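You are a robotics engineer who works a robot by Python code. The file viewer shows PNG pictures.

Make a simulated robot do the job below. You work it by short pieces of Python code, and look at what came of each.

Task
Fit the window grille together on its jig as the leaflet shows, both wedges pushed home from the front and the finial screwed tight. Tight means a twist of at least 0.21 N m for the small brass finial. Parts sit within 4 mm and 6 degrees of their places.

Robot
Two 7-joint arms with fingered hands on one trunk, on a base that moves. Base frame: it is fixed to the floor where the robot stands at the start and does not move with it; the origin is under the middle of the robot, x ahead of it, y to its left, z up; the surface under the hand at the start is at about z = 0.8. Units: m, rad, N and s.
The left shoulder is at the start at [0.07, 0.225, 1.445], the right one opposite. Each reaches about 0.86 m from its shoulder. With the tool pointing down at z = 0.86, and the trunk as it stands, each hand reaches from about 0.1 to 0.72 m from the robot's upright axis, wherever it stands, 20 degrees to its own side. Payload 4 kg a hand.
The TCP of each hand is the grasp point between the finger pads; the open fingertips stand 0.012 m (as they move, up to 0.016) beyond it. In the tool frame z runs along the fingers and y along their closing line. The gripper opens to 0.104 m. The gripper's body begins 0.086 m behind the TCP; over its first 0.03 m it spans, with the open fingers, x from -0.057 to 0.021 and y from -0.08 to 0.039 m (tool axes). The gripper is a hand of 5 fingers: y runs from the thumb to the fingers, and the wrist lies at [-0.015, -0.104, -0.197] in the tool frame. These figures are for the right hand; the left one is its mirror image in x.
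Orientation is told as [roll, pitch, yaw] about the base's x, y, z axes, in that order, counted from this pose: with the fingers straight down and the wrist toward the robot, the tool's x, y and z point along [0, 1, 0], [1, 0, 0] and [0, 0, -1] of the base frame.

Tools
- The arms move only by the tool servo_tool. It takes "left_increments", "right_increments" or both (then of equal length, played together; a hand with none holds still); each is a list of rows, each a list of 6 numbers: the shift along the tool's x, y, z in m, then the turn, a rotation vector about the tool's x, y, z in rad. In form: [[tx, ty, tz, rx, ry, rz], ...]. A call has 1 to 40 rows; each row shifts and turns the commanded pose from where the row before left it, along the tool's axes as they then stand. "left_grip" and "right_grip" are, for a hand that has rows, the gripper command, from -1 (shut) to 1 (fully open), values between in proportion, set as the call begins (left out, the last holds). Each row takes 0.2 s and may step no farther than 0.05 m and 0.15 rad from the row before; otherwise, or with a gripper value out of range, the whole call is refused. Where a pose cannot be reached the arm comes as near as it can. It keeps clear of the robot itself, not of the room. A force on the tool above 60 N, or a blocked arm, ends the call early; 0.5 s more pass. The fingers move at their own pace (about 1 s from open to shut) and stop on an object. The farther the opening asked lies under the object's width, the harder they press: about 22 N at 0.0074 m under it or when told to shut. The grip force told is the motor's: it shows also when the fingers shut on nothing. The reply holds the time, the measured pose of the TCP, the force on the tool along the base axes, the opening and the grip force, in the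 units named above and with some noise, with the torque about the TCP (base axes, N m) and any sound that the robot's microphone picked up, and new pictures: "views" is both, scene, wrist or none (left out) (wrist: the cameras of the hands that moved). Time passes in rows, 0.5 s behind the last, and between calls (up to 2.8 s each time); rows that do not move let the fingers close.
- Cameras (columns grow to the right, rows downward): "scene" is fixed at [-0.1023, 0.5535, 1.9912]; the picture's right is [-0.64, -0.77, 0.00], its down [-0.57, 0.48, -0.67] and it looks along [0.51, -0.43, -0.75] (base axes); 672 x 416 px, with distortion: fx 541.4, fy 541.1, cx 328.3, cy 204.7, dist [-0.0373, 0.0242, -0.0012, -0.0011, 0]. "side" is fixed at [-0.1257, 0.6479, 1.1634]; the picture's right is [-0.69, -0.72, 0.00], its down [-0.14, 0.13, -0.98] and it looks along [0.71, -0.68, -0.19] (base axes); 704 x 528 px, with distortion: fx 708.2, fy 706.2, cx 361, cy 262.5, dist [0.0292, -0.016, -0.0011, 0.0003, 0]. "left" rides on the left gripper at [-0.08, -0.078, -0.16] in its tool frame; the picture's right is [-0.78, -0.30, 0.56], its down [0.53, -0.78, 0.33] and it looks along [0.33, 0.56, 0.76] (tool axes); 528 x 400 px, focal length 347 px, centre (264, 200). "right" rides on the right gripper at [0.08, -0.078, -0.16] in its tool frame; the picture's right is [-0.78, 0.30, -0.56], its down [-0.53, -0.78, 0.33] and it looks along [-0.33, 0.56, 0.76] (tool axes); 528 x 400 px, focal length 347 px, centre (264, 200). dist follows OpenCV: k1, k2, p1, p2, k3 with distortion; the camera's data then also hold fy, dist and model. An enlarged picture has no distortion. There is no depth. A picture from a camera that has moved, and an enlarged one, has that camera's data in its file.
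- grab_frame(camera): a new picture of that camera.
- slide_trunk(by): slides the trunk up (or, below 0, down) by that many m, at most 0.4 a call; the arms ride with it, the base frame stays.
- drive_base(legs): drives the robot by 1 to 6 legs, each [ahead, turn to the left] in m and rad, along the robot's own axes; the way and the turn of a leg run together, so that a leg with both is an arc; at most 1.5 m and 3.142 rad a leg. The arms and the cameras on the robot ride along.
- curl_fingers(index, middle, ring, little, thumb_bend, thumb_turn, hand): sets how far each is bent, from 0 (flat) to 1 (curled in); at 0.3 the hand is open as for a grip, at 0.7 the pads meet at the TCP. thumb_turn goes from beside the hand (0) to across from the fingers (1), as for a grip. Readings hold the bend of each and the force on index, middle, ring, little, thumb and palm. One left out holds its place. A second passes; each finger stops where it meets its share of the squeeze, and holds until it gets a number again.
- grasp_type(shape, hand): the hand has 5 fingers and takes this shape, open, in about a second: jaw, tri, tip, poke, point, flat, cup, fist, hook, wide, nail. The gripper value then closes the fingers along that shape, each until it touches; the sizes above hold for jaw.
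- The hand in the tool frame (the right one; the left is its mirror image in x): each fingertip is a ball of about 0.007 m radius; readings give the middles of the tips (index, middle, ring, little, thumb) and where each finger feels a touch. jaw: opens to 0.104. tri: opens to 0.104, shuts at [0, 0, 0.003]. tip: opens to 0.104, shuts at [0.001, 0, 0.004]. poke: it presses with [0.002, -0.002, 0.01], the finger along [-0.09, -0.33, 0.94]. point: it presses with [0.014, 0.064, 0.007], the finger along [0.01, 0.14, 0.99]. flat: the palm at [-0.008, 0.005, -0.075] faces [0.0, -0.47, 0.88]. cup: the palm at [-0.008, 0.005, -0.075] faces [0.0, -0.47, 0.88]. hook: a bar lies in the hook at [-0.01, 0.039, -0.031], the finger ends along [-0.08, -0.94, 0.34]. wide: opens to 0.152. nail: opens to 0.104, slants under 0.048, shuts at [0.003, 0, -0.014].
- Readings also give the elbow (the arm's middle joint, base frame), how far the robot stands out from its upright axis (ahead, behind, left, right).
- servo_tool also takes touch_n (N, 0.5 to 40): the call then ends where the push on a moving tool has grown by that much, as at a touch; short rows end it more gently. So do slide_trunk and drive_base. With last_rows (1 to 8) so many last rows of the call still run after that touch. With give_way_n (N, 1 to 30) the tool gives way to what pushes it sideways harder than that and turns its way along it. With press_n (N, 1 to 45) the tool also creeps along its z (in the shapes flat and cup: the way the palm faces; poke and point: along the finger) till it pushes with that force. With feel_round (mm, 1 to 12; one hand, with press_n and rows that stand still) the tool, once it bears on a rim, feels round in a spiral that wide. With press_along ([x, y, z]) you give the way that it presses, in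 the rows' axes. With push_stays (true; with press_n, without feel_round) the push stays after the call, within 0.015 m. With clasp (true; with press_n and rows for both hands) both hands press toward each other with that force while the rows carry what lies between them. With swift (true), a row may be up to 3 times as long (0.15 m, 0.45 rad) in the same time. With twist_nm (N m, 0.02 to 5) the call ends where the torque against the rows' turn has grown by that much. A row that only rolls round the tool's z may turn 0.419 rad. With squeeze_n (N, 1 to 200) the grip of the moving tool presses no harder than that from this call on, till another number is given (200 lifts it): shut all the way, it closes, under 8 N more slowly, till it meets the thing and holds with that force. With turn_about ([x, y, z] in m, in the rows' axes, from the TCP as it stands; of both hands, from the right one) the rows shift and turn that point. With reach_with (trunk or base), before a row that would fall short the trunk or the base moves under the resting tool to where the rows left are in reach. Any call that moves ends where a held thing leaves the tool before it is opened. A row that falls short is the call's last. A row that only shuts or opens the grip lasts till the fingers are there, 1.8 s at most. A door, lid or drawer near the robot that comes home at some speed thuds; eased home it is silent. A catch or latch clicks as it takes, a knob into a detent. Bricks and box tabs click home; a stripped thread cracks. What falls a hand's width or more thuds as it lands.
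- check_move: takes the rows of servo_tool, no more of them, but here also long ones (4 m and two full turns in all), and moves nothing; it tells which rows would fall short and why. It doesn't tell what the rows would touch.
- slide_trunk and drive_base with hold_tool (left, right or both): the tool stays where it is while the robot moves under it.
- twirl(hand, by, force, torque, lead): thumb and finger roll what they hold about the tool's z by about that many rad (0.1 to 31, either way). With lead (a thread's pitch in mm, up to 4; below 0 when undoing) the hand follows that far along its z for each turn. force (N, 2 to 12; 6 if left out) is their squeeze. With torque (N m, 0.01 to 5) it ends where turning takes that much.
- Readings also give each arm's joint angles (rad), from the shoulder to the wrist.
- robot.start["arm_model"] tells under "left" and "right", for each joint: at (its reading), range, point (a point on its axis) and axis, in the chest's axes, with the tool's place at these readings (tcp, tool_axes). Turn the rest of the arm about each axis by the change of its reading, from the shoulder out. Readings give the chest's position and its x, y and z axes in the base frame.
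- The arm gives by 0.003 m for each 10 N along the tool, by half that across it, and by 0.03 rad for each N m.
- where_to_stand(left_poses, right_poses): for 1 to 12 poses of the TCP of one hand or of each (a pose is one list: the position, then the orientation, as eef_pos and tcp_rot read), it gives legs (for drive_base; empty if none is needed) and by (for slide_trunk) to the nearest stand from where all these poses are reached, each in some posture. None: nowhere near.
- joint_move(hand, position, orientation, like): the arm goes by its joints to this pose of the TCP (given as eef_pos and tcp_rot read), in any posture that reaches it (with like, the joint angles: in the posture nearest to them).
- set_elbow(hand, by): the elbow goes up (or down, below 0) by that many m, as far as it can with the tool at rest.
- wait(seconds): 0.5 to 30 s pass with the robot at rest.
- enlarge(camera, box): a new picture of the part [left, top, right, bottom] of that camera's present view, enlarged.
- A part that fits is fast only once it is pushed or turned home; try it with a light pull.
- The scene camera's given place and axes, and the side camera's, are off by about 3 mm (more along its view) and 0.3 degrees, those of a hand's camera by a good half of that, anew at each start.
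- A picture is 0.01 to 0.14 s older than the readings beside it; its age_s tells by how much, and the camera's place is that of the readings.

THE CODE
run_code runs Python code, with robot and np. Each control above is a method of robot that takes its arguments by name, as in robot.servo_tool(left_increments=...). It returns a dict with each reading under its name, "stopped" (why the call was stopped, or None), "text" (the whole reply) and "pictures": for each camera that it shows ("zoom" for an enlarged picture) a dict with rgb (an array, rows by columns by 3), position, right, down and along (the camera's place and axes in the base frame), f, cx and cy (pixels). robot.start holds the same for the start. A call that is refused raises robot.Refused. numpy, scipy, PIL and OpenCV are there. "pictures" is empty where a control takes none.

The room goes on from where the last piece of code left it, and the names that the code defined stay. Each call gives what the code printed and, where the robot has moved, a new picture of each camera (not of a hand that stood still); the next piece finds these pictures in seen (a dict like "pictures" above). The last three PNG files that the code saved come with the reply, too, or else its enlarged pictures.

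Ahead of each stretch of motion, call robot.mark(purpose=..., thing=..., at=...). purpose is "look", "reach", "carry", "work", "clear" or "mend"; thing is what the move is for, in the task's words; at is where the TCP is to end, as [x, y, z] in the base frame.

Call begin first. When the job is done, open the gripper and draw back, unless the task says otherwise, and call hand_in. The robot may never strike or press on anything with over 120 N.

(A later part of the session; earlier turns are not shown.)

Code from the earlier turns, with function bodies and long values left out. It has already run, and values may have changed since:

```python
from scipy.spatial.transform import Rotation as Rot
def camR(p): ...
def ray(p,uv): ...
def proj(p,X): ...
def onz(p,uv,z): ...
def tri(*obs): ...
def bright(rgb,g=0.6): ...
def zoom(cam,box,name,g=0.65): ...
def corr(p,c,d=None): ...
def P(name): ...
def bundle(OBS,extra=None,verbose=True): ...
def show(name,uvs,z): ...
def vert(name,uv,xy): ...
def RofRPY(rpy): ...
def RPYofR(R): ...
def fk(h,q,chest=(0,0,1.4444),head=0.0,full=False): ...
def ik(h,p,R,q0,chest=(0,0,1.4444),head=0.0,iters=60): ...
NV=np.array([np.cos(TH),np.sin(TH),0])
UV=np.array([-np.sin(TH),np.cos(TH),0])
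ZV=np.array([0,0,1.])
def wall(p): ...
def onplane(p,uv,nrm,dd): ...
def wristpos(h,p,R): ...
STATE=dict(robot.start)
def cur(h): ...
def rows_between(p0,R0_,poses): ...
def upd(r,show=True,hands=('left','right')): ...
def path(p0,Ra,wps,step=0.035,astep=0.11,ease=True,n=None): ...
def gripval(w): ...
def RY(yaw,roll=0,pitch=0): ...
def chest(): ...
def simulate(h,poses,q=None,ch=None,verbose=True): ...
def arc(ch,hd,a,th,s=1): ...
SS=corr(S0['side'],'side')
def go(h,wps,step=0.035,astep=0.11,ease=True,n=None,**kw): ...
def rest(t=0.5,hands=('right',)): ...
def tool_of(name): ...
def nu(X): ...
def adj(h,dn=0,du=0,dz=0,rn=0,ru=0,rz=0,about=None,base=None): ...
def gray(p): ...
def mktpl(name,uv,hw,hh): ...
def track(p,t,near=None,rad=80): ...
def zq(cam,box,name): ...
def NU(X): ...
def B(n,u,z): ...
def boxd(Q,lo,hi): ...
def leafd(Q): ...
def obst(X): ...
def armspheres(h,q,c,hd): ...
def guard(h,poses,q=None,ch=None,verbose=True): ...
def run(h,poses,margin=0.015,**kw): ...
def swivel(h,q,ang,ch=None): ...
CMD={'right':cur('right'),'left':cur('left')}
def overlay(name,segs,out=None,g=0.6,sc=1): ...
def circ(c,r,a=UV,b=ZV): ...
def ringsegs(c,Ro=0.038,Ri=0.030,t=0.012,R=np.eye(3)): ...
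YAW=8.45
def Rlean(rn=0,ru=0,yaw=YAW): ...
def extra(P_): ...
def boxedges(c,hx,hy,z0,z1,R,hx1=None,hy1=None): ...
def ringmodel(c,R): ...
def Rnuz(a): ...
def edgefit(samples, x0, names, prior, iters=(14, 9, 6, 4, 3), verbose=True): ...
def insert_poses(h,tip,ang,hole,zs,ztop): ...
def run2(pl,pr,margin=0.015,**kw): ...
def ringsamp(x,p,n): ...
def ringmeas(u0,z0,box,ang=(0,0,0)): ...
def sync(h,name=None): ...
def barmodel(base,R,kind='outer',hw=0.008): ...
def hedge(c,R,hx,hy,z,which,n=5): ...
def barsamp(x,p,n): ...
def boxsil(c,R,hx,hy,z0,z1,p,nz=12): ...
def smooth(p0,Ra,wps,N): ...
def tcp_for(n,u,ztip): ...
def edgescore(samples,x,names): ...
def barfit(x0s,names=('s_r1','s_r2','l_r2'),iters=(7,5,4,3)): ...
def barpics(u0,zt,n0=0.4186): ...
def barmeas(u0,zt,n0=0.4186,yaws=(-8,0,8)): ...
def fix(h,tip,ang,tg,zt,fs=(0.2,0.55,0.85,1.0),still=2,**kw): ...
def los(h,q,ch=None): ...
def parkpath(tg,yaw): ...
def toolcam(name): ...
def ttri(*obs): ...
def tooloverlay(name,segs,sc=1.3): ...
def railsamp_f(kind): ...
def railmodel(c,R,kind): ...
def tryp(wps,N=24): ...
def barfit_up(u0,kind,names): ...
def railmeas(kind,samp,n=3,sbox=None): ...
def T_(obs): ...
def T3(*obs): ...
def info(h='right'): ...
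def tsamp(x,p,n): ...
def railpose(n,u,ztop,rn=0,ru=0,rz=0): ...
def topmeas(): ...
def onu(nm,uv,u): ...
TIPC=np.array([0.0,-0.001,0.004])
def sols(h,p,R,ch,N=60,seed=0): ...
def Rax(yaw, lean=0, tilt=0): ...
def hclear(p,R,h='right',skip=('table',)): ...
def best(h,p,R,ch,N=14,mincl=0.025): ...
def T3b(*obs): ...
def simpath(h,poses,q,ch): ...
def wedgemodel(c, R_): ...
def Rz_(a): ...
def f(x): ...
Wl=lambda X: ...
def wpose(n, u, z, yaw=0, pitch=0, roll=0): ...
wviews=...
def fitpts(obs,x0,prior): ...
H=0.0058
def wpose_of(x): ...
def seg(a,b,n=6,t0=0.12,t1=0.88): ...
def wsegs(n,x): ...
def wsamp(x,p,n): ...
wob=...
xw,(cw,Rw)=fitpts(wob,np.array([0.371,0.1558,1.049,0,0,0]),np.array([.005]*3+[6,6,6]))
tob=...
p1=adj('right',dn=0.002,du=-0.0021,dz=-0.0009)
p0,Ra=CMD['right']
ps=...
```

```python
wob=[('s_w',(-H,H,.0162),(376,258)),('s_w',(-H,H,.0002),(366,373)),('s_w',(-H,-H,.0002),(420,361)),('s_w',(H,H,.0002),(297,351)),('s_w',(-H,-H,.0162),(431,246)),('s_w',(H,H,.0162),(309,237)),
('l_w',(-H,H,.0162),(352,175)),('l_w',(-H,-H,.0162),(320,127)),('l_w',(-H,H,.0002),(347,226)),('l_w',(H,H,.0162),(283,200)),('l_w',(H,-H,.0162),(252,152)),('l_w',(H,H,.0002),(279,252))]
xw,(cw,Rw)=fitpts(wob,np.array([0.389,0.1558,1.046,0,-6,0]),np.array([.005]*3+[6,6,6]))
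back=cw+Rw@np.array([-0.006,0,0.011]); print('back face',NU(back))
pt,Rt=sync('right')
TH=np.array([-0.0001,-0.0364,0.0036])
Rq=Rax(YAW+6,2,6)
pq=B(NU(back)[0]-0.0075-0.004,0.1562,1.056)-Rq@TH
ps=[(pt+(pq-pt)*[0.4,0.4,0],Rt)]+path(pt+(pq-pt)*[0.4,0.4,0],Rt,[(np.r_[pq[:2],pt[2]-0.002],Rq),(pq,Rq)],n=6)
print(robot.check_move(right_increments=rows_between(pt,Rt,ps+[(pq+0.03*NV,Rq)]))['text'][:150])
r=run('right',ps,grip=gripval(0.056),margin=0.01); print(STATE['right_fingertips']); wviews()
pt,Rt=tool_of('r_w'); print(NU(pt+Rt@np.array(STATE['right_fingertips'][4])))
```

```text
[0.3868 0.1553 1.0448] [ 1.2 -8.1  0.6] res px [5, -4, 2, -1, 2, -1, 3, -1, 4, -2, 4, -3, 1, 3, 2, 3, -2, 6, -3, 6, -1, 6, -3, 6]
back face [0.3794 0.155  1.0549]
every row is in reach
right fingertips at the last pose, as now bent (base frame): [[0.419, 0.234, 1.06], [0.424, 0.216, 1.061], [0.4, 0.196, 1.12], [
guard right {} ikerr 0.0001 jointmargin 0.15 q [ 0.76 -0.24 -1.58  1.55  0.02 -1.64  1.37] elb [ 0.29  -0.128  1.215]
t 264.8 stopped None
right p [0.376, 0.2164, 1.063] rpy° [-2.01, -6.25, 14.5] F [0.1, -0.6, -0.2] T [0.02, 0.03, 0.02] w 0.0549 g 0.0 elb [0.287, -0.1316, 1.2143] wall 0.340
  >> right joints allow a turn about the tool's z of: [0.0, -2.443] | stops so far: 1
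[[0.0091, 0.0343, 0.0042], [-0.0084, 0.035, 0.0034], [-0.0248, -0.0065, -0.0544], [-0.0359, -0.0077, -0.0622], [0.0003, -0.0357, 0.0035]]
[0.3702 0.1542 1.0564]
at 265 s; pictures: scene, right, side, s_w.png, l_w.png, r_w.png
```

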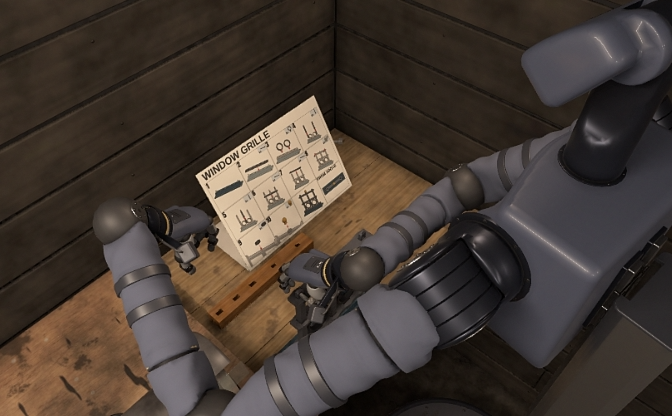

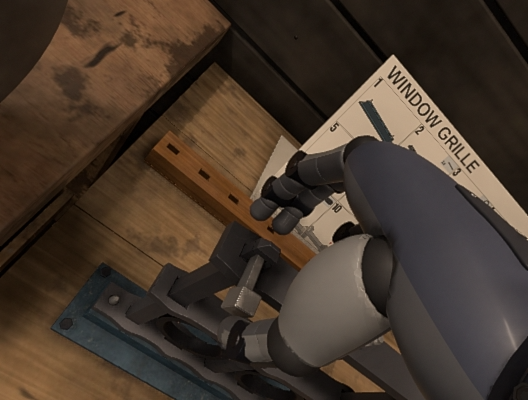

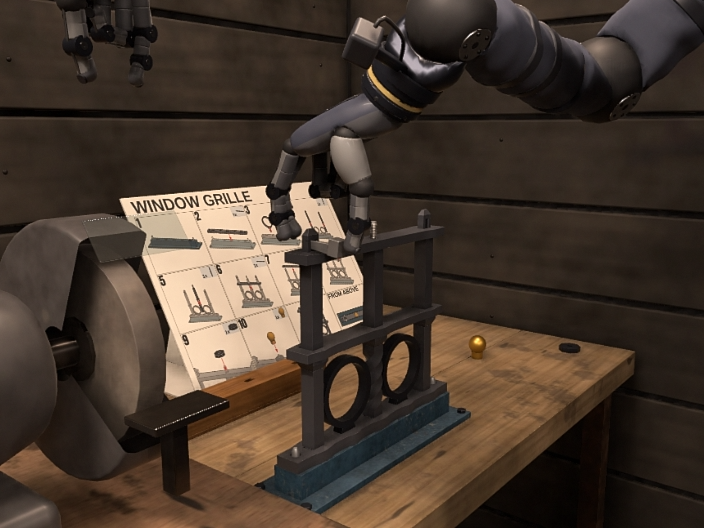

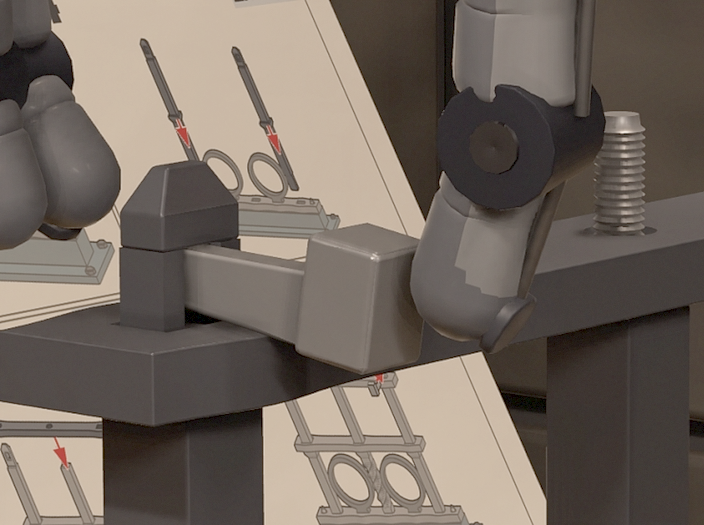

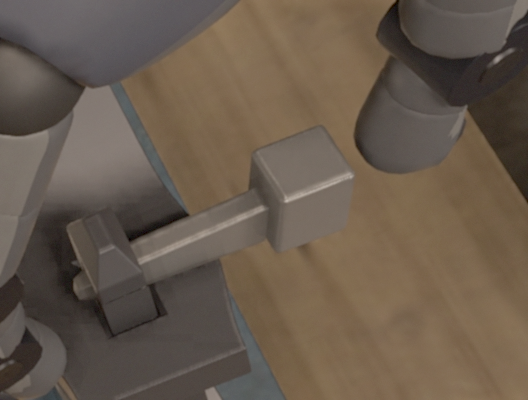

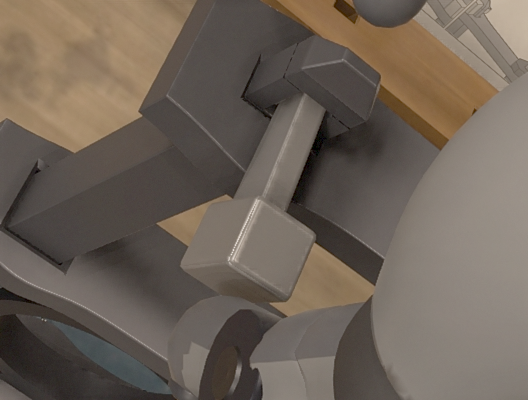

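```python
p0,Ra=sync('right')
ps=[(p0+s*NV+min(s/0.008,1)*0.001*UV+np.clip((s-0.003)/0.008,0,1)*0.0018*ZV,Ra) for s in np.arange(0.003,0.031,0.003)]
r=run('right',ps,touch_n=4,margin=0.0); info(); wviews()
pt,Rt=tool_of('r_w'); print(NU(pt+Rt@np.array(STATE['right_fingertips'][4])),NU(pt)-NU(p0))
```

```text
guard right {} ikerr 0.0000 jointmargin 0.16 q [ 0.79 -0.24 -1.53  1.48  0.04 -1.58  1.32] elb [ 0.297 -0.127  1.223]
t 267.3 stopped None
right p [0.4059, 0.2227, 1.0641] rpy° [-2.01, -6.25, 14.5] F [0.2, -1.2, 0.7] T [0.02, 0.01, -0.01] w 0.0561 g 0.1 elb [0.3012, -0.1261, 1.2256] wall 0.343
  >> right joints allow a turn about the tool's z of: [0.0, -2.269] | stops so far: 1
F [0.0, 0.0, 0.0, 0.0, 0.8, 0.0] tips [0.0091, 0.0343, 0.0042] [0.0003, -0.0366, 0.0022] touch [None, None, None, None, [-0.001, -0.0306, 0.0047]]
Traceback (most recent call last):
  File "code148", line 3, in <module>
    r=run('right',ps,touch_n=4,margin=0.0); info(); wviews()
                                                    ~~~~~~^^
  File "code139", line 12, in wviews
    zq('right',[0,0,528,400],'r_f'); uv=proj(P('r_f'),X)[0]; zoom('right',[uv[0]-75,uv[1]-60,uv[0]+75,uv[1]+60],'r_w',0.55)
                                                             ~~~~^^^^^^^^^^^^^^^^^^^^^^^^^^^^^^^^^^^^^^^^^^^^^^^^^^^^^^^^^^
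  File "code6", line 33, in zoom
    r=robot.enlarge(camera=cam,box=[int(b) for b in box])
Refused: 402 is not a number from 0 to 400
at 267 s; pictures: scene, right, side, s_w.png, l_w.png
```

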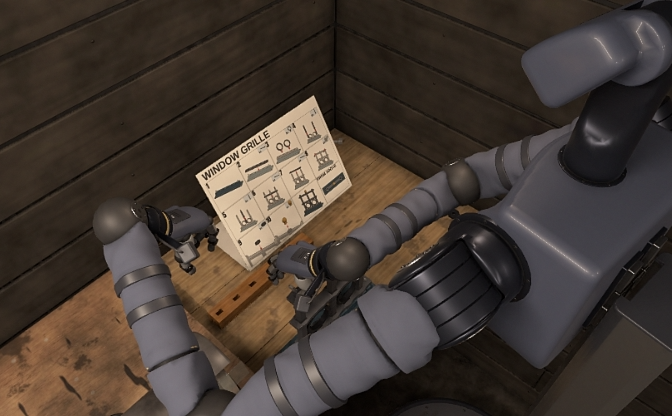

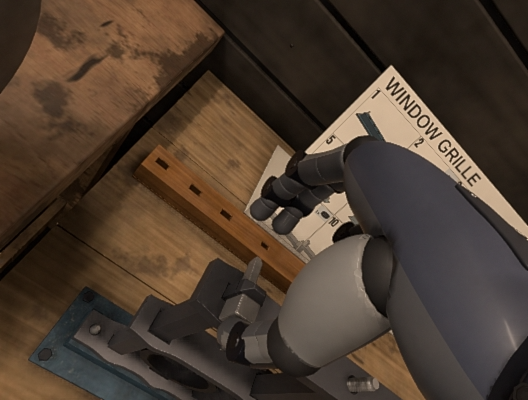

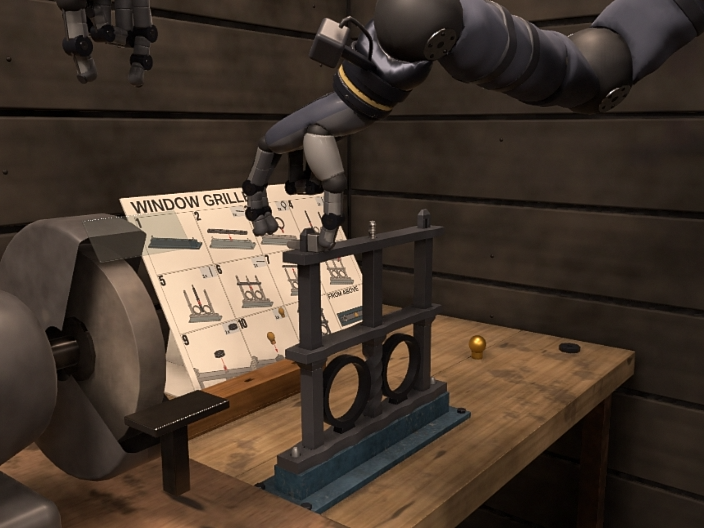

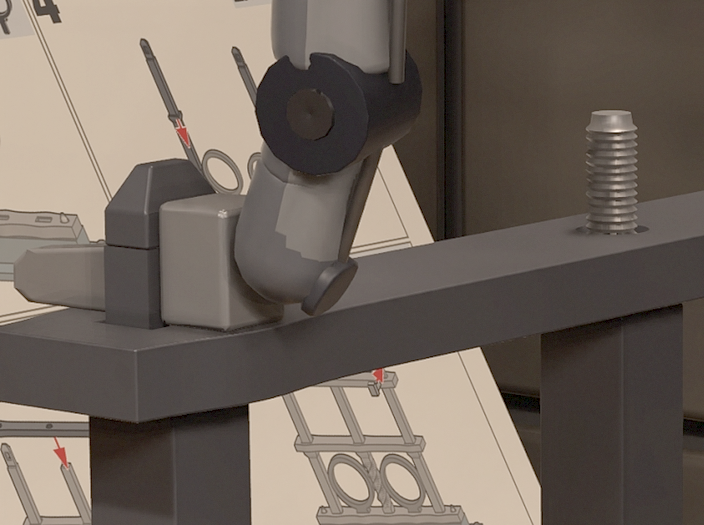

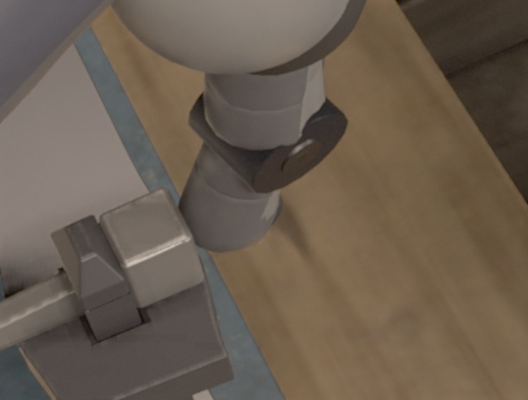

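```python
zoom('right',[205,255,290,335],'r_w',0.5); 
X=B(0.416,0.1557,1.056); uv=proj(P('l_f'),X)[0]; zoom('left',[uv[0]-26,uv[1]-22,uv[0]+26,uv[1]+18],'l_w',0.5)
uv=proj(SS,X)[0]; zoom('side',[uv[0]-22,uv[1]-17,uv[0]+22,uv[1]+16],'s_w',0.5)
print(r['text'][-300:])
```

```text
urn about the tool's z of: [0.0, -2.269]
trunk travel left (down, up): [-0.94, 0.0]
robot x, y, heading: [0.0038, -0.0, -0.005]
stands out: [0.542, 0.27, 0.579, 0.308]
chest position: [0.0038, 0.0016, 1.4434]
chest axes: [[1.0, -0.006, 0.0], [0.006, 1.0, -0.0003], [0.0, 0.0003, 1.0]]
stops so far: 1
at 267 s; pictures: r_w.png, l_w.png, s_w.png
```

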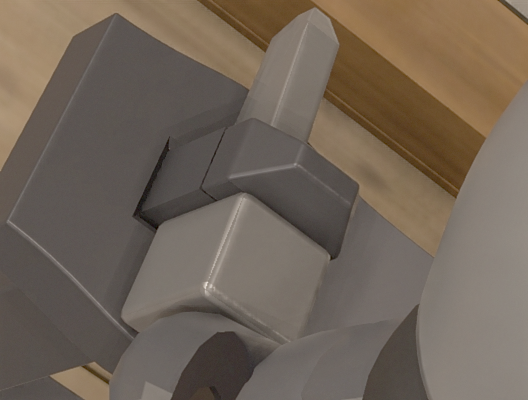

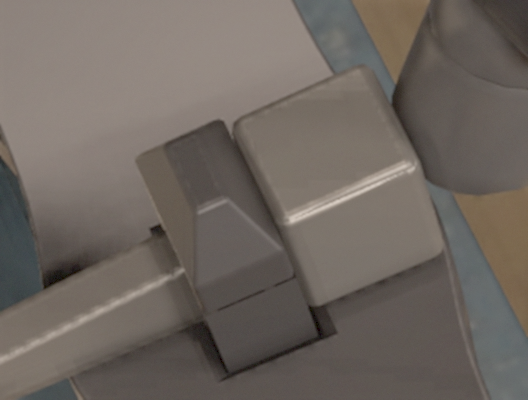

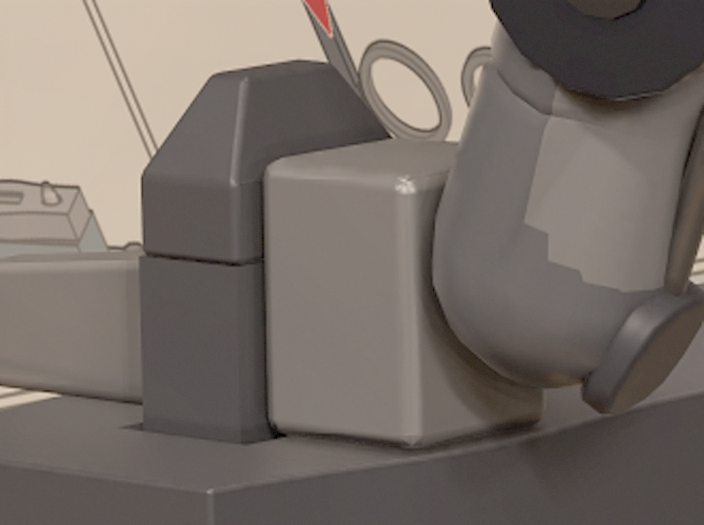

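```python
def wviews(n=0.41,u=0.1557,z=1.056,left=True):
    X=B(n,u,z)
    def bx(uv,a,b,W,Hh):
        x0=int(np.clip(uv[0]-a,0,W-2*a)); y0=int(np.clip(uv[1]-b,0,Hh-2*b)); return [x0,y0,x0+2*a,y0+2*b]
    zoom('side',bx(proj(SS,X)[0],48,36,704,528),'s_w',0.55)
    if left: zq('left',[0,0,528,400],'l_f'); zoom('left',bx(proj(P('l_f'),X)[0],53,40,528,400),'l_w',0.55)
    zq('right',[0,0,528,400],'r_f'); zoom('right',bx(proj(P('r_f'),X)[0],75,57,528,400),'r_w',0.55)
p0,Ra=sync('right')
Rq=Rax(YAW+1,1,8); pq=B(0.4130,0.1562,1.0645)
ps=path(p0,Ra,[(p0-0.008*NV+0.001*ZV,Rq),(pq,Rq)],n=4)
print(robot.check_move(right_increments=rows_between(p0,Ra,ps))['text'][:150])
r=run('right',ps[:2],margin=-0.02,show=False)
r=run('right',ps[2:],grip=gripval(0.03),margin=-0.02,still=1); info(); wviews()
pt,Rt=tool_of('r_w'); print([NU(pt+Rt@np.array(STATE['right_fingertips'][i])) for i in(0,1,4)])
```

```text
every row is in reach
right fingertips at the last pose, as now bent (base frame): [[0.419, 0.23, 1.064], [0.422, 0.213, 1.064], [0.375, 0.189, 1.117]
guard right {} ikerr 0.0001 jointmargin 0.15 q [ 0.78 -0.26 -1.55  1.49  0.   -1.63  1.4 ] elb [ 0.293 -0.122  1.22 ]
guard right {} ikerr 0.0001 jointmargin 0.14 q [ 0.82 -0.25 -1.64  1.53  0.05 -1.67  1.51] elb [ 0.302 -0.125  1.231]
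t 269.6 stopped None
right p [0.3851, 0.2154, 1.0632] rpy° [-0.74, -7.91, 9.34] F [-0.7, 0.3, 0.9] T [0.01, 0.03, -0.03] w 0.0332 g 5.0 elb [0.3006, -0.1244, 1.2259] wall 0.345
  >> right joints allow a turn about the tool's z of: [0.0, -2.618] | stops so far: 1
F [0.1, 0.0, 0.0, 0.0, 0.0, 0.0] tips [0.0082, 0.0228, 0.0038] [0.0002, -0.0227, 0.0029] touch [None, None, None, None, [0.0002, -0.0275, 0.0037]]
[array([0.4371, 0.1655, 1.0633]), array([0.4374, 0.148 , 1.0645]), array([0.392 , 0.1567, 1.0581])]
at 270 s; pictures: scene, right, side, s_w.png, l_w.png, r_w.png
```

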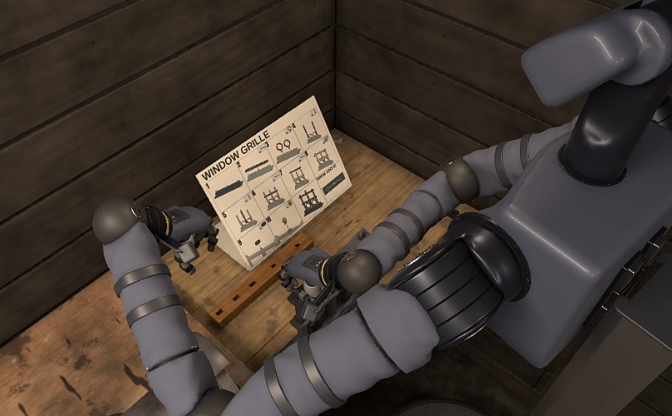

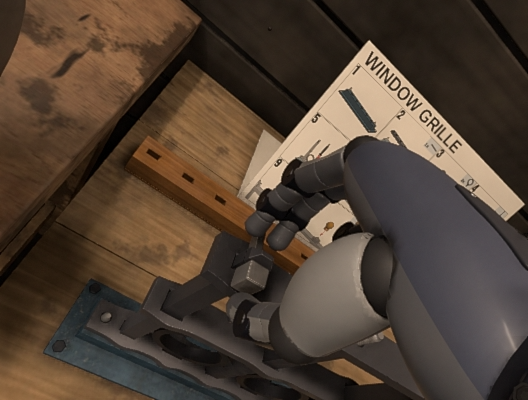

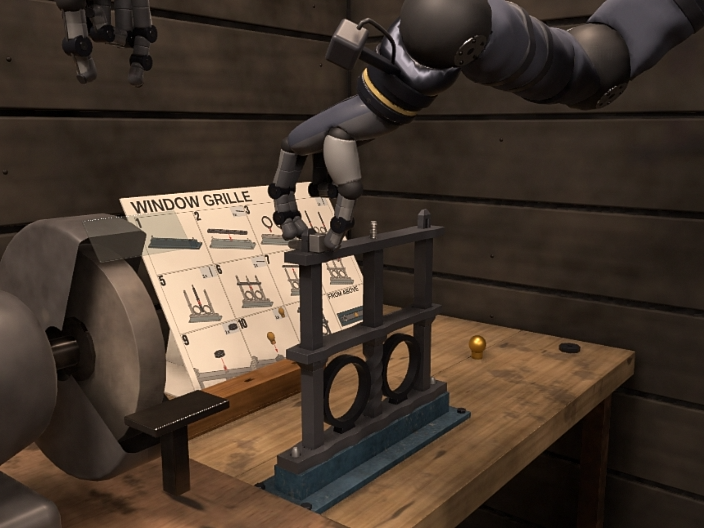

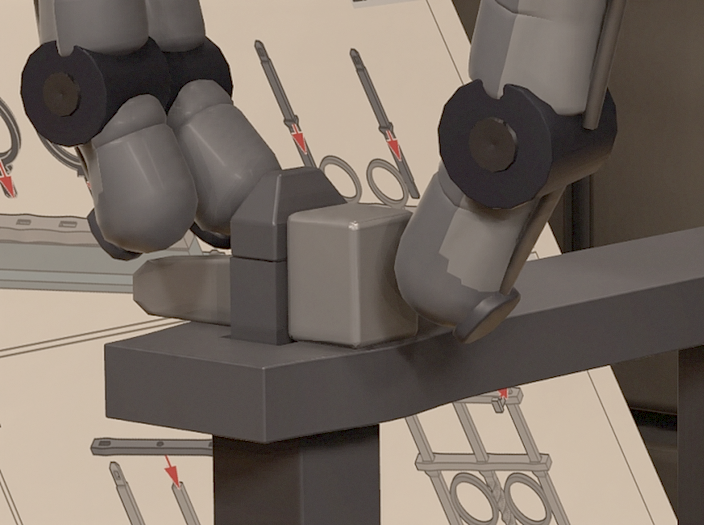

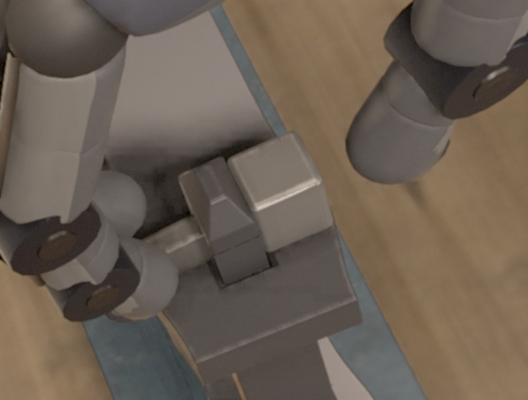

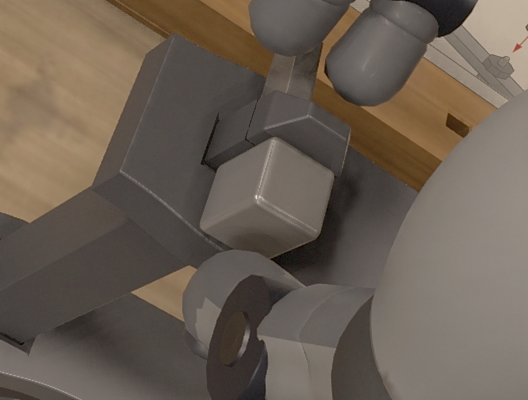

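```python
sync('right')
r=run('right',[adj('right',dn=-0.002,du=-0.0006,dz=-0.0016)],still=6,grip=-1,squeeze_n=20,margin=-0.02); info(); print(STATE['right_fingertips']); wviews()
```

```text
guard right {} ikerr 0.0000 jointmargin 0.16 q [ 0.81 -0.24 -1.63  1.53  0.05 -1.66  1.51] elb [ 0.301 -0.126  1.229]
t 271.5 stopped None
right p [0.3821, 0.2152, 1.0618] rpy° [-0.8, -7.85, 9.4] F [1.1, 0.7, -0.6] T [-0.01, 0.01, 0.03] w 0.0153 g 20.3 elb [0.2972, -0.1252, 1.2251] wall 0.344
  >> right joints allow a turn about the tool's z of: [0.0, -2.618] | stops so far: 1
F [9.0, 9.5, 0.0, 0.0, 18.0, 0.1] tips [0.0085, 0.0147, 0.0038] [0.0001, -0.0142, 0.0022] touch [[0.0072, 0.0104, 0.0024], [-0.0091, 0.0099, 0.0032], None, None, [0.0002, -0.0094, 0.0029]]
[[0.0085, 0.0147, 0.0038], [-0.0093, 0.0152, 0.0031], [-0.0237, -0.007, -0.0638], [-0.0364, -0.0077, -0.0695], [0.0001, -0.0142, 0.0022]]
at 273 s; pictures: scene, right, side, s_w.png, l_w.png, r_w.png
```

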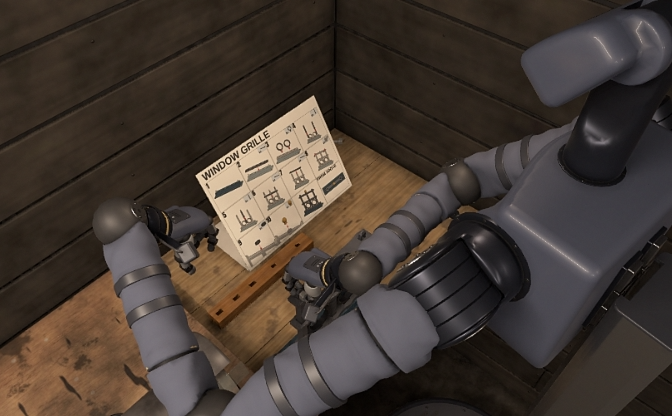

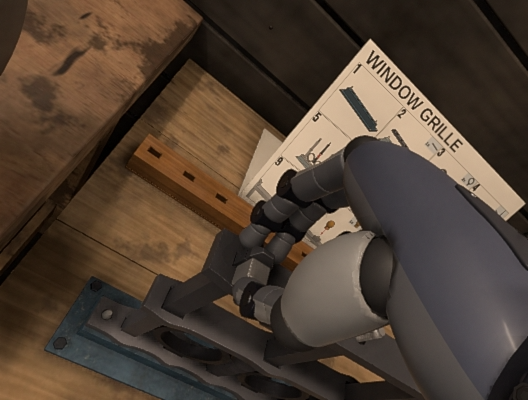

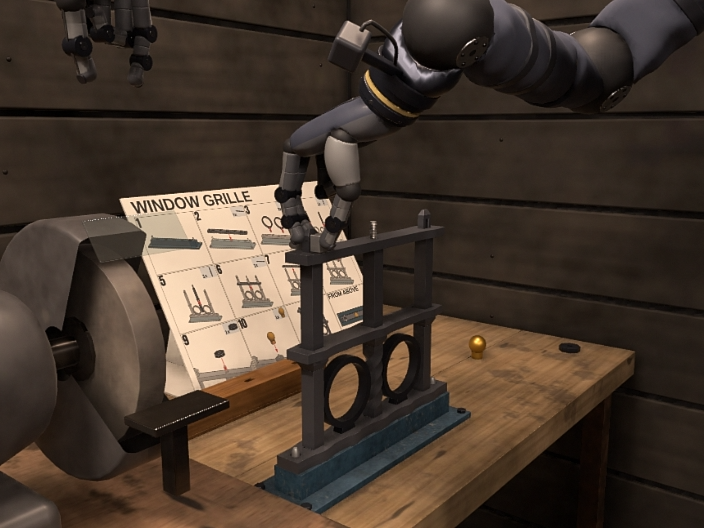

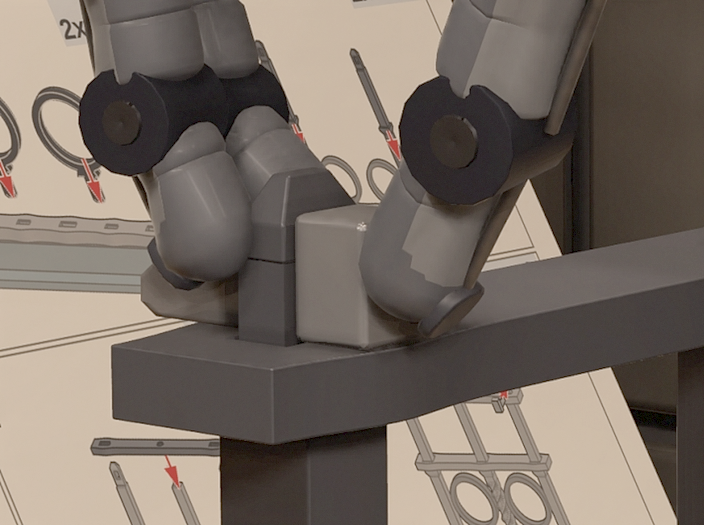

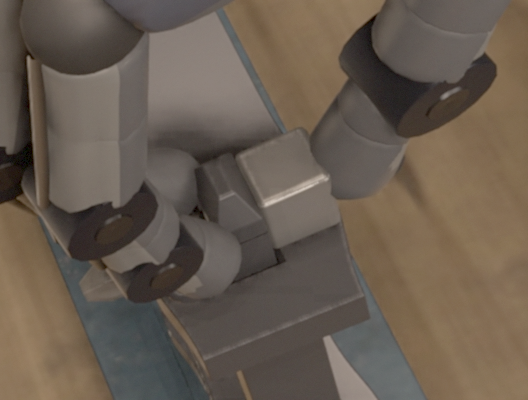

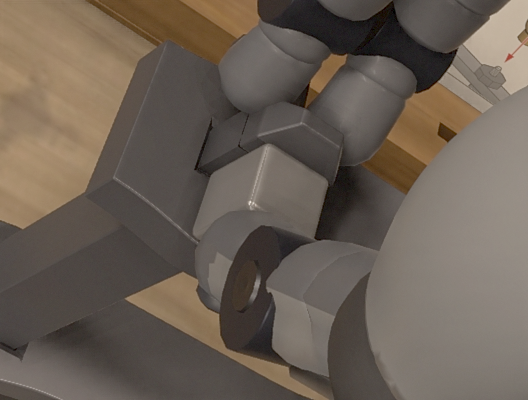

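```python
a_=onz(P('c_w2'),(311,236),0.8112); b_=onz(P('c_w2'),(240,242),0.8102); print('axis',np.degrees(np.arctan2(*(b_-a_)[1::-1])))
print([np.round(onz(P('c_w2'),uv,0.8172),4) for uv in((316,230),(372,231),(372,196),(318,195))])
W2=np.array([0.8913,-0.332,0.816])
Rp2=Rax(45,45,12); pp2=W2-Rp2@TIPC; print('wrist',pp2+Rp2@np.array([-0.015,-0.104,-0.197]),hclear(pp2,Rp2,skip=()))
pl,Rl=cur('left'); ql=np.array(STATE['left_joint angles']); c0,hd0=chest(); c0[2]=1.4444
for a,th in((0.06,0.0),(0.10,0.0),(0.06,0.2),(0.10,0.2),(0.06,0.35),(0.10,0.35),(0.105,0.45)):
  for dz in(-0.15,-0.22,-0.29):
    cc,hh=arc(c0,hd0,a,th); ch=(cc+[0,0,dz],hh)
    b=best('right',pp2,Rp2,ch,8)
    if b is None: continue
    q=ql
    for s in np.linspace(0.2,1,5): cs,hs=arc(c0,hd0,a,th,s); q,e,pts=ik('left',pl,Rl,q,cs,hs)
    for s in np.linspace(0.2,1,5): q,e,pts=ik('left',pl,Rl,q,cc+[0,0,dz*s],hh)
    L_=simpath('left',[(pl,Rl)],q,ch)
    print(a,th,dz,b,'| L',L_[:4],np.round(pts[3],2))
```

```text
axis 52.86832777098596
[array([ 0.8913, -0.3243,  0.8172]), array([ 0.8835, -0.3332,  0.8172]), array([ 0.8919, -0.3405,  0.8172]), array([ 0.8995, -0.3319,  0.8172])]
wrist [ 0.7046 -0.3327  0.944 ] {'wallR': (0.034, 20), 'leaf': (0.041, 17), 'table': (0.014, 13)}
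0.06 0.0 -0.29 jm 0.62 cl 0.034 wallR [ 0.91  0.27 -0.28  0.66  0.74 -0.44 -1.27] [ 0.4  -0.31  0.97] | L (-0.021, 'grinder', 0.03, 0.0001) [0.28 0.52 1.15]
0.1 0.0 -0.22 jm 0.71 cl 0.034 wallR [ 0.75  0.32 -0.37  0.74  0.82 -0.32 -1.24] [ 0.4  -0.32  1.01] | L (0.119, 'grinder', 0.51, 0.0) [0.19 0.55 1.28]
0.1 0.0 -0.29 jm 0.73 cl 0.034 wallR [ 0.72  0.32 -0.23  0.99  0.58 -0.55 -1.07] [ 0.39 -0.33  0.93] | L (0.093, 'grinder', 0.34, 0.0) [0.19 0.53 1.28]
0.06 0.2 -0.22 jm 0.69 cl 0.034 wallR [ 0.8   0.66 -0.82  0.72  1.02 -0.14 -0.87] [ 0.41 -0.35  1.05] | L (-0.011, 'grinder', 0.03, 0.0001) [0.27 0.51 1.16]
0.06 0.2 -0.29 jm 0.90 cl 0.034 wallR [ 0.65  0.5  -0.08  0.97  0.68 -0.54 -1.13] [ 0.39 -0.32  0.94] | L (-0.016, 'grinder', 0.03, 0.0001) [0.28 0.51 1.16]
0.1 0.2 -0.15 jm 0.64 cl 0.034 wallR [ 0.65  0.61 -0.72  0.68 -1.1   0.04  1.17] [ 0.43 -0.34  1.08] | L (0.015, 'grinder', 0.15, 0.0) [0.25 0.53 1.19]
0.1 0.2 -0.22 jm 0.93 cl 0.034 wallR [ 0.49  0.53 -0.13  1.01  0.75 -0.39 -1.12] [ 0.4  -0.33  0.98] | L (-0.021, 'grinder', 0.03, 0.0) [0.29 0.53 1.16]
0.1 0.2 -0.29 jm 0.93 cl 0.034 wallR [ 0.49  0.53 -0.01  1.21  0.62 -0.61 -1.02] [ 0.4  -0.33  0.91] | L (-0.025, 'grinder', 0.03, 0.0001) [0.29 0.53 1.15]
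0.06 0.35 -0.15 jm 0.46 cl 0.034 wallR [ 0.8   0.76 -1.29  0.5   1.05  0.19 -0.41] [ 0.45 -0.31  1.12] | L (0.028, 'grinder', 0.11, 0.0) [0.24 0.5  1.19]
0.06 0.35 -0.22 jm 0.86 cl 0.034 wallR [ 0.46  0.65 -0.06  0.9   0.94 -0.34 -1.23] [ 0.4  -0.32  1.  ] | L (-0.001, 'grinder', 0.03, 0.0001) [0.26 0.5  1.17]
0.06 0.35 -0.29 jm 1.05 cl 0.034 wallR [ 0.44  0.65  0.11  1.11  0.72 -0.57 -1.09] [ 0.39 -0.32  0.93] | L (-0.005, 'grinder', 0.03, 0.0001) [0.26 0.5  1.17]
0.1 0.35 -0.15 jm 0.80 cl 0.034 wallR [ 0.41  0.79 -0.52  0.84  1.31 -0.02 -1.19] [ 0.43 -0.35  1.08] | L (0.013, 'grinder', 0.11, 0.0) [0.25 0.52 1.18]
0.1 0.35 -0.22 jm 1.06 cl 0.034 wallR [ 0.27  0.66  0.06  1.12  0.8  -0.39 -1.08] [ 0.4  -0.33  0.98] | L (-0.016, 'grinder', 0.03, 0.0001) [0.28 0.52 1.16]
0.1 0.35 -0.29 jm 1.06 cl 0.034 wallR [ 0.27  0.66  0.19  1.31  0.69 -0.61 -1.  ] [ 0.4  -0.33  0.91] | L (-0.02, 'grinder', 0.03, 0.0001) [0.28 0.52 1.16]
0.105 0.45 -0.15 jm 0.89 cl 0.034 wallR [ 0.2   0.87 -0.32  0.92  1.22 -0.   -1.07] [ 0.43 -0.35  1.08] | L (0.017, 'grinder', 0.11, 0.0) [0.25 0.52 1.19]
0.105 0.45 -0.22 jm 1.13 cl 0.034 wallR [ 0.08  0.73  0.2   1.19  0.86 -0.37 -1.05] [ 0.4  -0.33  0.98] | L (-0.012, 'grinder', 0.03, 0.0001) [0.27 0.51 1.16]
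0.105 0.45 -0.29 jm 1.12 cl 0.034 wallR [ 0.08  0.72  0.36  1.37  0.75 -0.6  -1.  ] [ 0.4  -0.33  0.91] | L (-0.016, 'grinder', 0.03, 0.0001) [0.28 0.52 1.16]
at 273 s; pictures: none, as the robot has not moved
```

```python
YW2=49; Rp2=Rax(YW2,47,12); pp2=W2-Rp2@TIPC; print(hclear(pp2,Rp2,skip=()))
c0,hd0=chest(); q0=np.array(STATE['right_joint angles']); p0,Ra=cur('right')
A_,DZ=0.10,-0.22
def plan(ready,mid,show=False):
    wp=[(p0+0.035*ZV,Ra),(B(0.47,0.04,1.125),Rax(10,0,8)),mid,ready]
    ps=path(p0,Ra,wp); a=simpath('right',ps[2:],q0,(c0,hd0))
    cc,hh=arc(c0,hd0,A_,0); ch=(cc+[0,0,DZ],hh); pr=(ready[0]+ch[0]-c0,ready[1])
    ride=[simpath('right',[(ready[0]+(cc-c0)+[0,0,DZ*s],ready[1])],a[4],(cc+[0,0,DZ*s],hh))[:2] for s in(0,0.5,1)]
    ps2=path(*pr,[(pp2+B(-0.06,0,0.045),Rp2),(pp2+[0,0,0.025],Rp2),(pp2,Rp2)]); b=simpath('right',ps2,a[4],ch)
    hc=min([min([v[0] for v in hclear(*w).values()]+[0.05]) for w in [pr]+ps2])
    print(a[:4],np.round(a[4],2),ride,b[:4],np.round(b[4],2),'hand',hc)
    if show: print(a[5],b[5])
for n_,u_,z_,y_,l_ in((0.56,-0.33,1.12,30,35),(0.56,-0.30,1.12,25,40),(0.58,-0.35,1.12,20,45),(0.58,-0.33,1.11,35,47),(0.54,-0.28,1.12,20,35)):
    plan((B(n_,u_,z_),Rax(y_,l_,12)),(B(0.54,-0.15,1.13),Rax(12,l_*0.6,10)))
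for A2 in(0.09,0.10,0.11):
    q=ql; out=[]
    for s in np.linspace(0.1,1,10): cs,hs=arc(c0,hd0,A2,0,s); q,e,pts=ik('left',pl,Rl,q,cs,hs)
    for s in np.linspace(0.05,1,20):
        q,e,pts=ik('left',pl,Rl,q,cs+[0,0,DZ*s],hs)
        if round(s*20)%5==0: out.append((np.round(pts[3],2).tolist(),np.round(q,2).tolist()))
    print(A2,out)
```

```text
{'wallR': (0.026, 20), 'leaf': (0.049, 17), 'table': (0.013, 13)}
(-0.064, 'wallR', 0.19, 0.0) [ 1.1   0.91 -1.57  1.91  0.09 -1.03  0.83] [(-0.08, 'wallR'), (-0.08, 'wallR'), (-0.08, 'wallR')] (-0.09, 'wallR', 0.64, 0.0001) [ 1.    0.53 -1.36  0.72 -0.28 -0.03  0.69] hand 0.025
(-0.035, 'wallR', 0.19, 0.0) [ 1.12  0.76 -1.63  1.9   0.02 -1.29  0.9 ] [(-0.05, 'wallR'), (-0.05, 'wallR'), (-0.05, 'wallR')] (-0.084, 'wallR', 0.63, 0.0001) [ 1.    0.53 -1.37  0.72 -0.39 -0.03  0.81] hand 0.022
(-0.034, 'wallR', 0.19, 0.0) [ 1.15  0.76 -1.65  1.78  0.   -1.31  0.9 ] [(-0.049, 'wallR'), (-0.049, 'wallR'), (-0.049, 'wallR')] (-0.078, 'wallR', 0.69, 0.0001) [ 1.01  0.53 -1.37  0.72 -0.43 -0.03  0.86] hand 0.02
(-0.048, 'wallR', 0.19, 0.0) [ 1.15  0.83 -1.72  1.82 -0.11 -1.08  0.87] [(-0.064, 'wallR'), (-0.064, 'wallR'), (-0.064, 'wallR')] (-0.082, 'wallR', 0.69, 0.0001) [ 1.01  0.53 -1.38  0.72 -0.47 -0.03  0.9 ] hand 0.014
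(-0.029, 'wallR', 0.19, 0.0) [ 1.09  0.74 -1.58  1.95  0.06 -1.39  0.95] [(-0.044, 'wallR'), (-0.044, 'wallR'), (-0.044, 'wallR')] (-0.086, 'wallR', 0.57, 0.0001) [ 1.    0.53 -1.36  0.72 -0.35 -0.03  0.77] hand 0.025
0.09 [([0.18, 0.54, 1.29], [-0.01, 1.23, 0.32, 2.0, 1.85, -1.54, -0.79]), ([0.19, 0.55, 1.27], [0.12, 1.35, 0.28, 1.98, 1.98, -1.56, -0.73]), ([0.18, 0.55, 1.31], [0.27, 1.64, 0.08, 1.93, 2.23, -1.42, -0.8]), ([0.17, 0.54, 1.32], [0.13, 1.83, 0.22, 1.84, 2.42, -1.41, -0.86])]
0.1 [([0.19, 0.54, 1.28], [-0.09, 1.21, 0.4, 2.03, 1.85, -1.55, -0.79]), ([0.2, 0.55, 1.26], [0.02, 1.33, 0.39, 2.01, 1.98, -1.57, -0.72]), ([0.2, 0.56, 1.27], [0.12, 1.51, 0.34, 1.95, 2.14, -1.54, -0.71]), ([0.19, 0.55, 1.28], [0.11, 1.72, 0.35, 1.87, 2.33, -1.5, -0.76])]
0.11 [([0.19, 0.54, 1.28], [-0.15, 1.19, 0.47, 2.06, 1.85, -1.57, -0.78]), ([0.2, 0.55, 1.26], [-0.05, 1.31, 0.49, 2.04, 1.98, -1.6, -0.71]), ([0.2, 0.55, 1.25], [0.03, 1.46, 0.47, 1.98, 2.12, -1.59, -0.68]), ([0.2, 0.55, 1.26], [0.06, 1.64, 0.47, 1.9, 2.28, -1.57, -0.7])]
at 273 s; pictures: none, as the robot has not moved
```

```python
def plan(ready,sw,ps2wp=None,show=False):
    wp=[(p0+0.035*ZV,Ra),(B(0.48,0.03,1.125),Rax(10,3,8)),ready]
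    ps=path(p0,Ra,wp); a=simpath('right',ps[2:],q0,(c0,hd0)); e0=fk('right',a[4],c0,hd0,True)[2][3]
    qs=swivel('right',a[4],sw,(c0,hd0)); e1=fk('right',qs,c0,hd0,True)[2][3]
    cc,hh=arc(c0,hd0,A_,0); ch=(cc+[0,0,DZ],hh); pr=(ready[0]+ch[0]-c0,ready[1])
    ride=[simpath('right',[(ready[0]+(cc-c0)+[0,0,DZ*s],ready[1])],qs,(cc+[0,0,DZ*s],hh))[:2] for s in(0,0.5,1)]
    ps2=path(*pr,[(B(0.68,-0.38,0.89),Rax(35,42,12)),(pp2+B(-0.05,0.005,0.035),Rp2),(pp2+[0,0,0.025],Rp2),(pp2,Rp2)]); b=simpath('right',ps2,qs,ch)
    hc=[min([v[0] for v in hclear(*w).values()]+[0.05]) for w in [pr]+ps2]
    print(sw,a[:4],np.round(e0,2),np.round(e1,2),np.round(qs,2),ride,b[:4],np.round(b[4],2),'hand',min(hc),hc[0])
    if show: print(a[5],b[5],hc)
for ready in ((B(0.52,-0.20,1.12),Rax(15,25,10)),(B(0.53,-0.22,1.12),Rax(20,35,12))):
    for sw in(0.7,0.9,1.1,1.3): plan(ready,sw)
```

```text
0.7 (0.01, 'wallR', 0.18, 0.0) [ 0.32 -0.39  1.31] [ 0.23 -0.33  1.17] [ 0.47  0.35 -0.82  1.98 -0.18 -1.54  0.45] [(0.073, 'wallR'), (0.06, 'barR'), (0.04, 'grille')] (-0.047, 'wallR', 0.51, 0.0001) [ 0.98  0.53 -1.28  0.72  0.53 -0.03 -0.17] hand 0.02 0.04
0.9 (0.01, 'wallR', 0.18, 0.0) [ 0.32 -0.39  1.31] [ 0.2  -0.29  1.15] [ 0.36  0.23 -0.67  1.98 -0.28 -1.5   0.28] [(0.113, 'wallR'), (0.06, 'barR'), (0.04, 'grille')] (-0.03, 'wallR', 0.52, 0.0001) [ 0.96  0.52 -1.25  0.72  0.76 -0.04 -0.43] hand 0.02 0.04
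1.1 (0.01, 'wallR', 0.18, 0.0) [ 0.32 -0.39  1.31] [ 0.18 -0.25  1.13] [ 0.26  0.1  -0.54  1.98 -0.36 -1.44  0.12] [(0.118, 'chest'), (0.06, 'barR'), (0.04, 'grille')] (-0.015, 'wallR', 0.52, 0.0001) [ 0.94  0.52 -1.18  0.72  1.01 -0.05 -0.74] hand 0.02 0.04
1.3 (0.01, 'wallR', 0.18, 0.0) [ 0.32 -0.39  1.31] [ 0.15 -0.2   1.13] [ 0.19 -0.04 -0.42  1.98 -0.44 -1.38 -0.04] [(0.102, 'chest'), (0.06, 'barR'), (0.04, 'grille')] (0.001, 'wallR', 0.4, 0.0001) [ 0.88  0.48 -0.97  0.72  1.2  -0.12 -1.11] hand 0.02 0.04
0.7 (0.008, 'wallR', 0.18, 0.0) [ 0.33 -0.39  1.32] [ 0.23 -0.34  1.18] [ 0.49  0.41 -0.9   1.96 -0.28 -1.48  0.41] [(0.057, 'wallR'), (0.047, 'grille'), (0.04, 'grille')] (-0.051, 'wallR', 0.54, 0.0001) [ 0.98  0.53 -1.29  0.72  0.48 -0.03 -0.12] hand 0.022 0.04
0.9 (0.008, 'wallR', 0.18, 0.0) [ 0.33 -0.39  1.32] [ 0.2  -0.31  1.15] [ 0.37  0.3  -0.73  1.96 -0.37 -1.42  0.24] [(0.093, 'wallR'), (0.047, 'grille'), (0.04, 'grille')] (-0.034, 'wallR', 0.54, 0.0001) [ 0.97  0.52 -1.26  0.72  0.71 -0.03 -0.37] hand 0.022 0.04
1.1 (0.008, 'wallR', 0.18, 0.0) [ 0.33 -0.39  1.32] [ 0.17 -0.27  1.13] [ 0.26  0.17 -0.59  1.96 -0.45 -1.35  0.08] [(0.12, 'barR'), (0.047, 'grille'), (0.04, 'grille')] (-0.018, 'wallR', 0.54, 0.0001) [ 0.95  0.52 -1.21  0.72  0.95 -0.05 -0.66] hand 0.022 0.04
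1.3 (0.008, 'wallR', 0.18, 0.0) [ 0.33 -0.39  1.32] [ 0.15 -0.23  1.12] [ 0.18  0.03 -0.46  1.96 -0.51 -1.27 -0.07] [(0.111, 'chest'), (0.047, 'grille'), (0.04, 'grille')] (-0.002, 'wallR', 0.47, 0.0001) [ 0.9   0.5  -1.04  0.72  1.18 -0.1  -1.03] hand 0.022 0.04
at 273 s; pictures: none, as the robot has not moved
```

```python
def qclear(h,q,ch):
    X,rad,nm,_=armspheres(h,q,*ch); o=obst(X); dd=boxd((X-ch[0])@Rot.from_euler('z',ch[1]).as_matrix(),[-0.05,-0.13,-0.15],[0.135,0.13,0.09]); dd[:5]=9; o['chest']=dd
    cl={k:(round(float((v-rad).min()),3),nm[(v-rad).argmin()]) for k,v in o.items()}
    p,R=fk(h,q,*ch)
    for k,v in hclear(p,R,h,skip=()).items():
        if v[0]<cl[k][0]: cl[k]=v
    k=min(cl,key=lambda k:cl[k][0]); return cl[k][0],k,cl[k][1],np.round(NU(p),2).tolist(),round(float(wall(fk(h,q,*ch,True)[2][3])),3)
DZ=-0.25; Rp2=Rax(YW2,48,12); pp2=W2-Rp2@TIPC
cc,hh=arc(c0,hd0,A_,0); ch2=(cc+[0,0,DZ],hh); hov=pp2+B(-0.015,0.006,0.035)
q_,e,pts=ik('right',hov,Rp2,np.array([0.73,0.3,-0.25,0.9,0.65,-0.45,-1.15]),*ch2); print(np.round(q_,2),e,pts[3])
for sw in(0,0.2,0.4):
    qs=swivel('right',q_,sw,ch2) if sw else q_; print(sw,np.round(qs,2),np.round(fk('right',qs,*ch2,True)[2][3],3),qclear('right',qs,ch2),simpath('right',path(hov,Rp2,[(pp2,Rp2)]),qs,ch2)[:5])
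qT=swivel('right',q_,0.2,ch2)
qa=simpath('right',path(p0,Ra,[(p0+0.035*ZV,Ra),(B(0.47,0.10,1.13),Ra)]),q0,(c0,hd0))[4]
for s in np.linspace(0,1,11): print(round(s,1),qclear('right',qa*(1-s)+s*qT,(c0,hd0)))
for s in np.linspace(0,1,3): print('drive',qclear('right',qT,(c0+(cc-c0)*s,hh)))
for s in np.linspace(0,1,6): print('slide',qclear('right',qT,(cc+[0,0,DZ*s],hh)))
```

```text
[ 0.64  0.36 -0.25  1.08  0.66 -0.52 -1.15] 1.7116390237152774e-06 [ 0.3736 -0.3379  0.9597]
0 [ 0.64  0.36 -0.25  1.08  0.66 -0.52 -1.15] [ 0.374 -0.338  0.96 ] (0.034, 'wallR', 'fore', [0.82, -0.45, 0.85], 0.123) (0.027, 'table', 0.75, 0.0, array([ 0.7153,  0.346 , -0.3273,  0.8581,  0.8484, -0.3807, -1.3266]))
0.2 [ 0.63  0.26 -0.06  1.08  0.62 -0.59 -1.33] [ 0.376 -0.307  0.949] (0.034, 'wallR', 'fore', [0.82, -0.45, 0.85], 0.153) (0.027, 'table', 0.65, 0.0, array([ 0.694 ,  0.253 , -0.1042,  0.858 ,  0.7905, -0.4549, -1.4972]))
0.4 [ 0.63  0.17  0.1   1.08  0.58 -0.64 -1.46] [ 0.379 -0.282  0.945] (0.034, 'wallR', 'fore', [0.82, -0.45, 0.85], 0.178) (0.027, 'table', 0.57, 0.0, array([ 0.6926,  0.1772,  0.0685,  0.858 ,  0.7318, -0.5107, -1.623 ]))
0.0 (0.14, 'chest', 'fore', [0.47, 0.1, 1.13], 0.294)
0.1 (0.149, 'chest', 'fore', [0.5, 0.08, 1.13], 0.282)
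0.2 (0.155, 'chest', 'fore', [0.54, 0.06, 1.13], 0.27)
0.3 (0.161, 'chest', 'fore', [0.58, 0.03, 1.13], 0.258)
0.4 (0.169, 'chest', 'fore', [0.61, -0.02, 1.13], 0.245)
0.5 (0.163, 'wallR', 'upper', [0.65, -0.06, 1.13], 0.232)
0.6 (0.15, 'wallR', 'upper', [0.68, -0.12, 1.12], 0.219)
0.7 (0.137, 'wallR', 'upper', [0.7, -0.19, 1.12], 0.206)
0.8 (0.124, 'wallR', 'upper', [0.72, -0.27, 1.11], 0.193)
0.9 (0.108, 'wallR', 'fore', [0.72, -0.35, 1.11], 0.181)
1.0 (0.049, 'wallR', 'fore', [0.72, -0.44, 1.1], 0.168)
drive (0.049, 'wallR', 'fore', [0.72, -0.44, 1.1], 0.168)
drive (0.042, 'wallR', 'fore', [0.77, -0.44, 1.1], 0.16)
drive (0.034, 'wallR', 'fore', [0.82, -0.45, 1.1], 0.153)
slide (0.034, 'wallR', 'fore', [0.82, -0.45, 1.1], 0.153)
slide (0.034, 'wallR', 'fore', [0.82, -0.45, 1.05], 0.153)
slide (0.034, 'wallR', 'fore', [0.82, -0.45, 1.0], 0.153)
slide (0.034, 'wallR', 'fore', [0.82, -0.45, 0.95], 0.153)
slide (0.034, 'wallR', 'fore', [0.82, -0.45, 0.9], 0.153)
slide (0.034, 'wallR', 'fore', [0.82, -0.45, 0.85], 0.153)
at 273 s; pictures: none, as the robot has not moved
```

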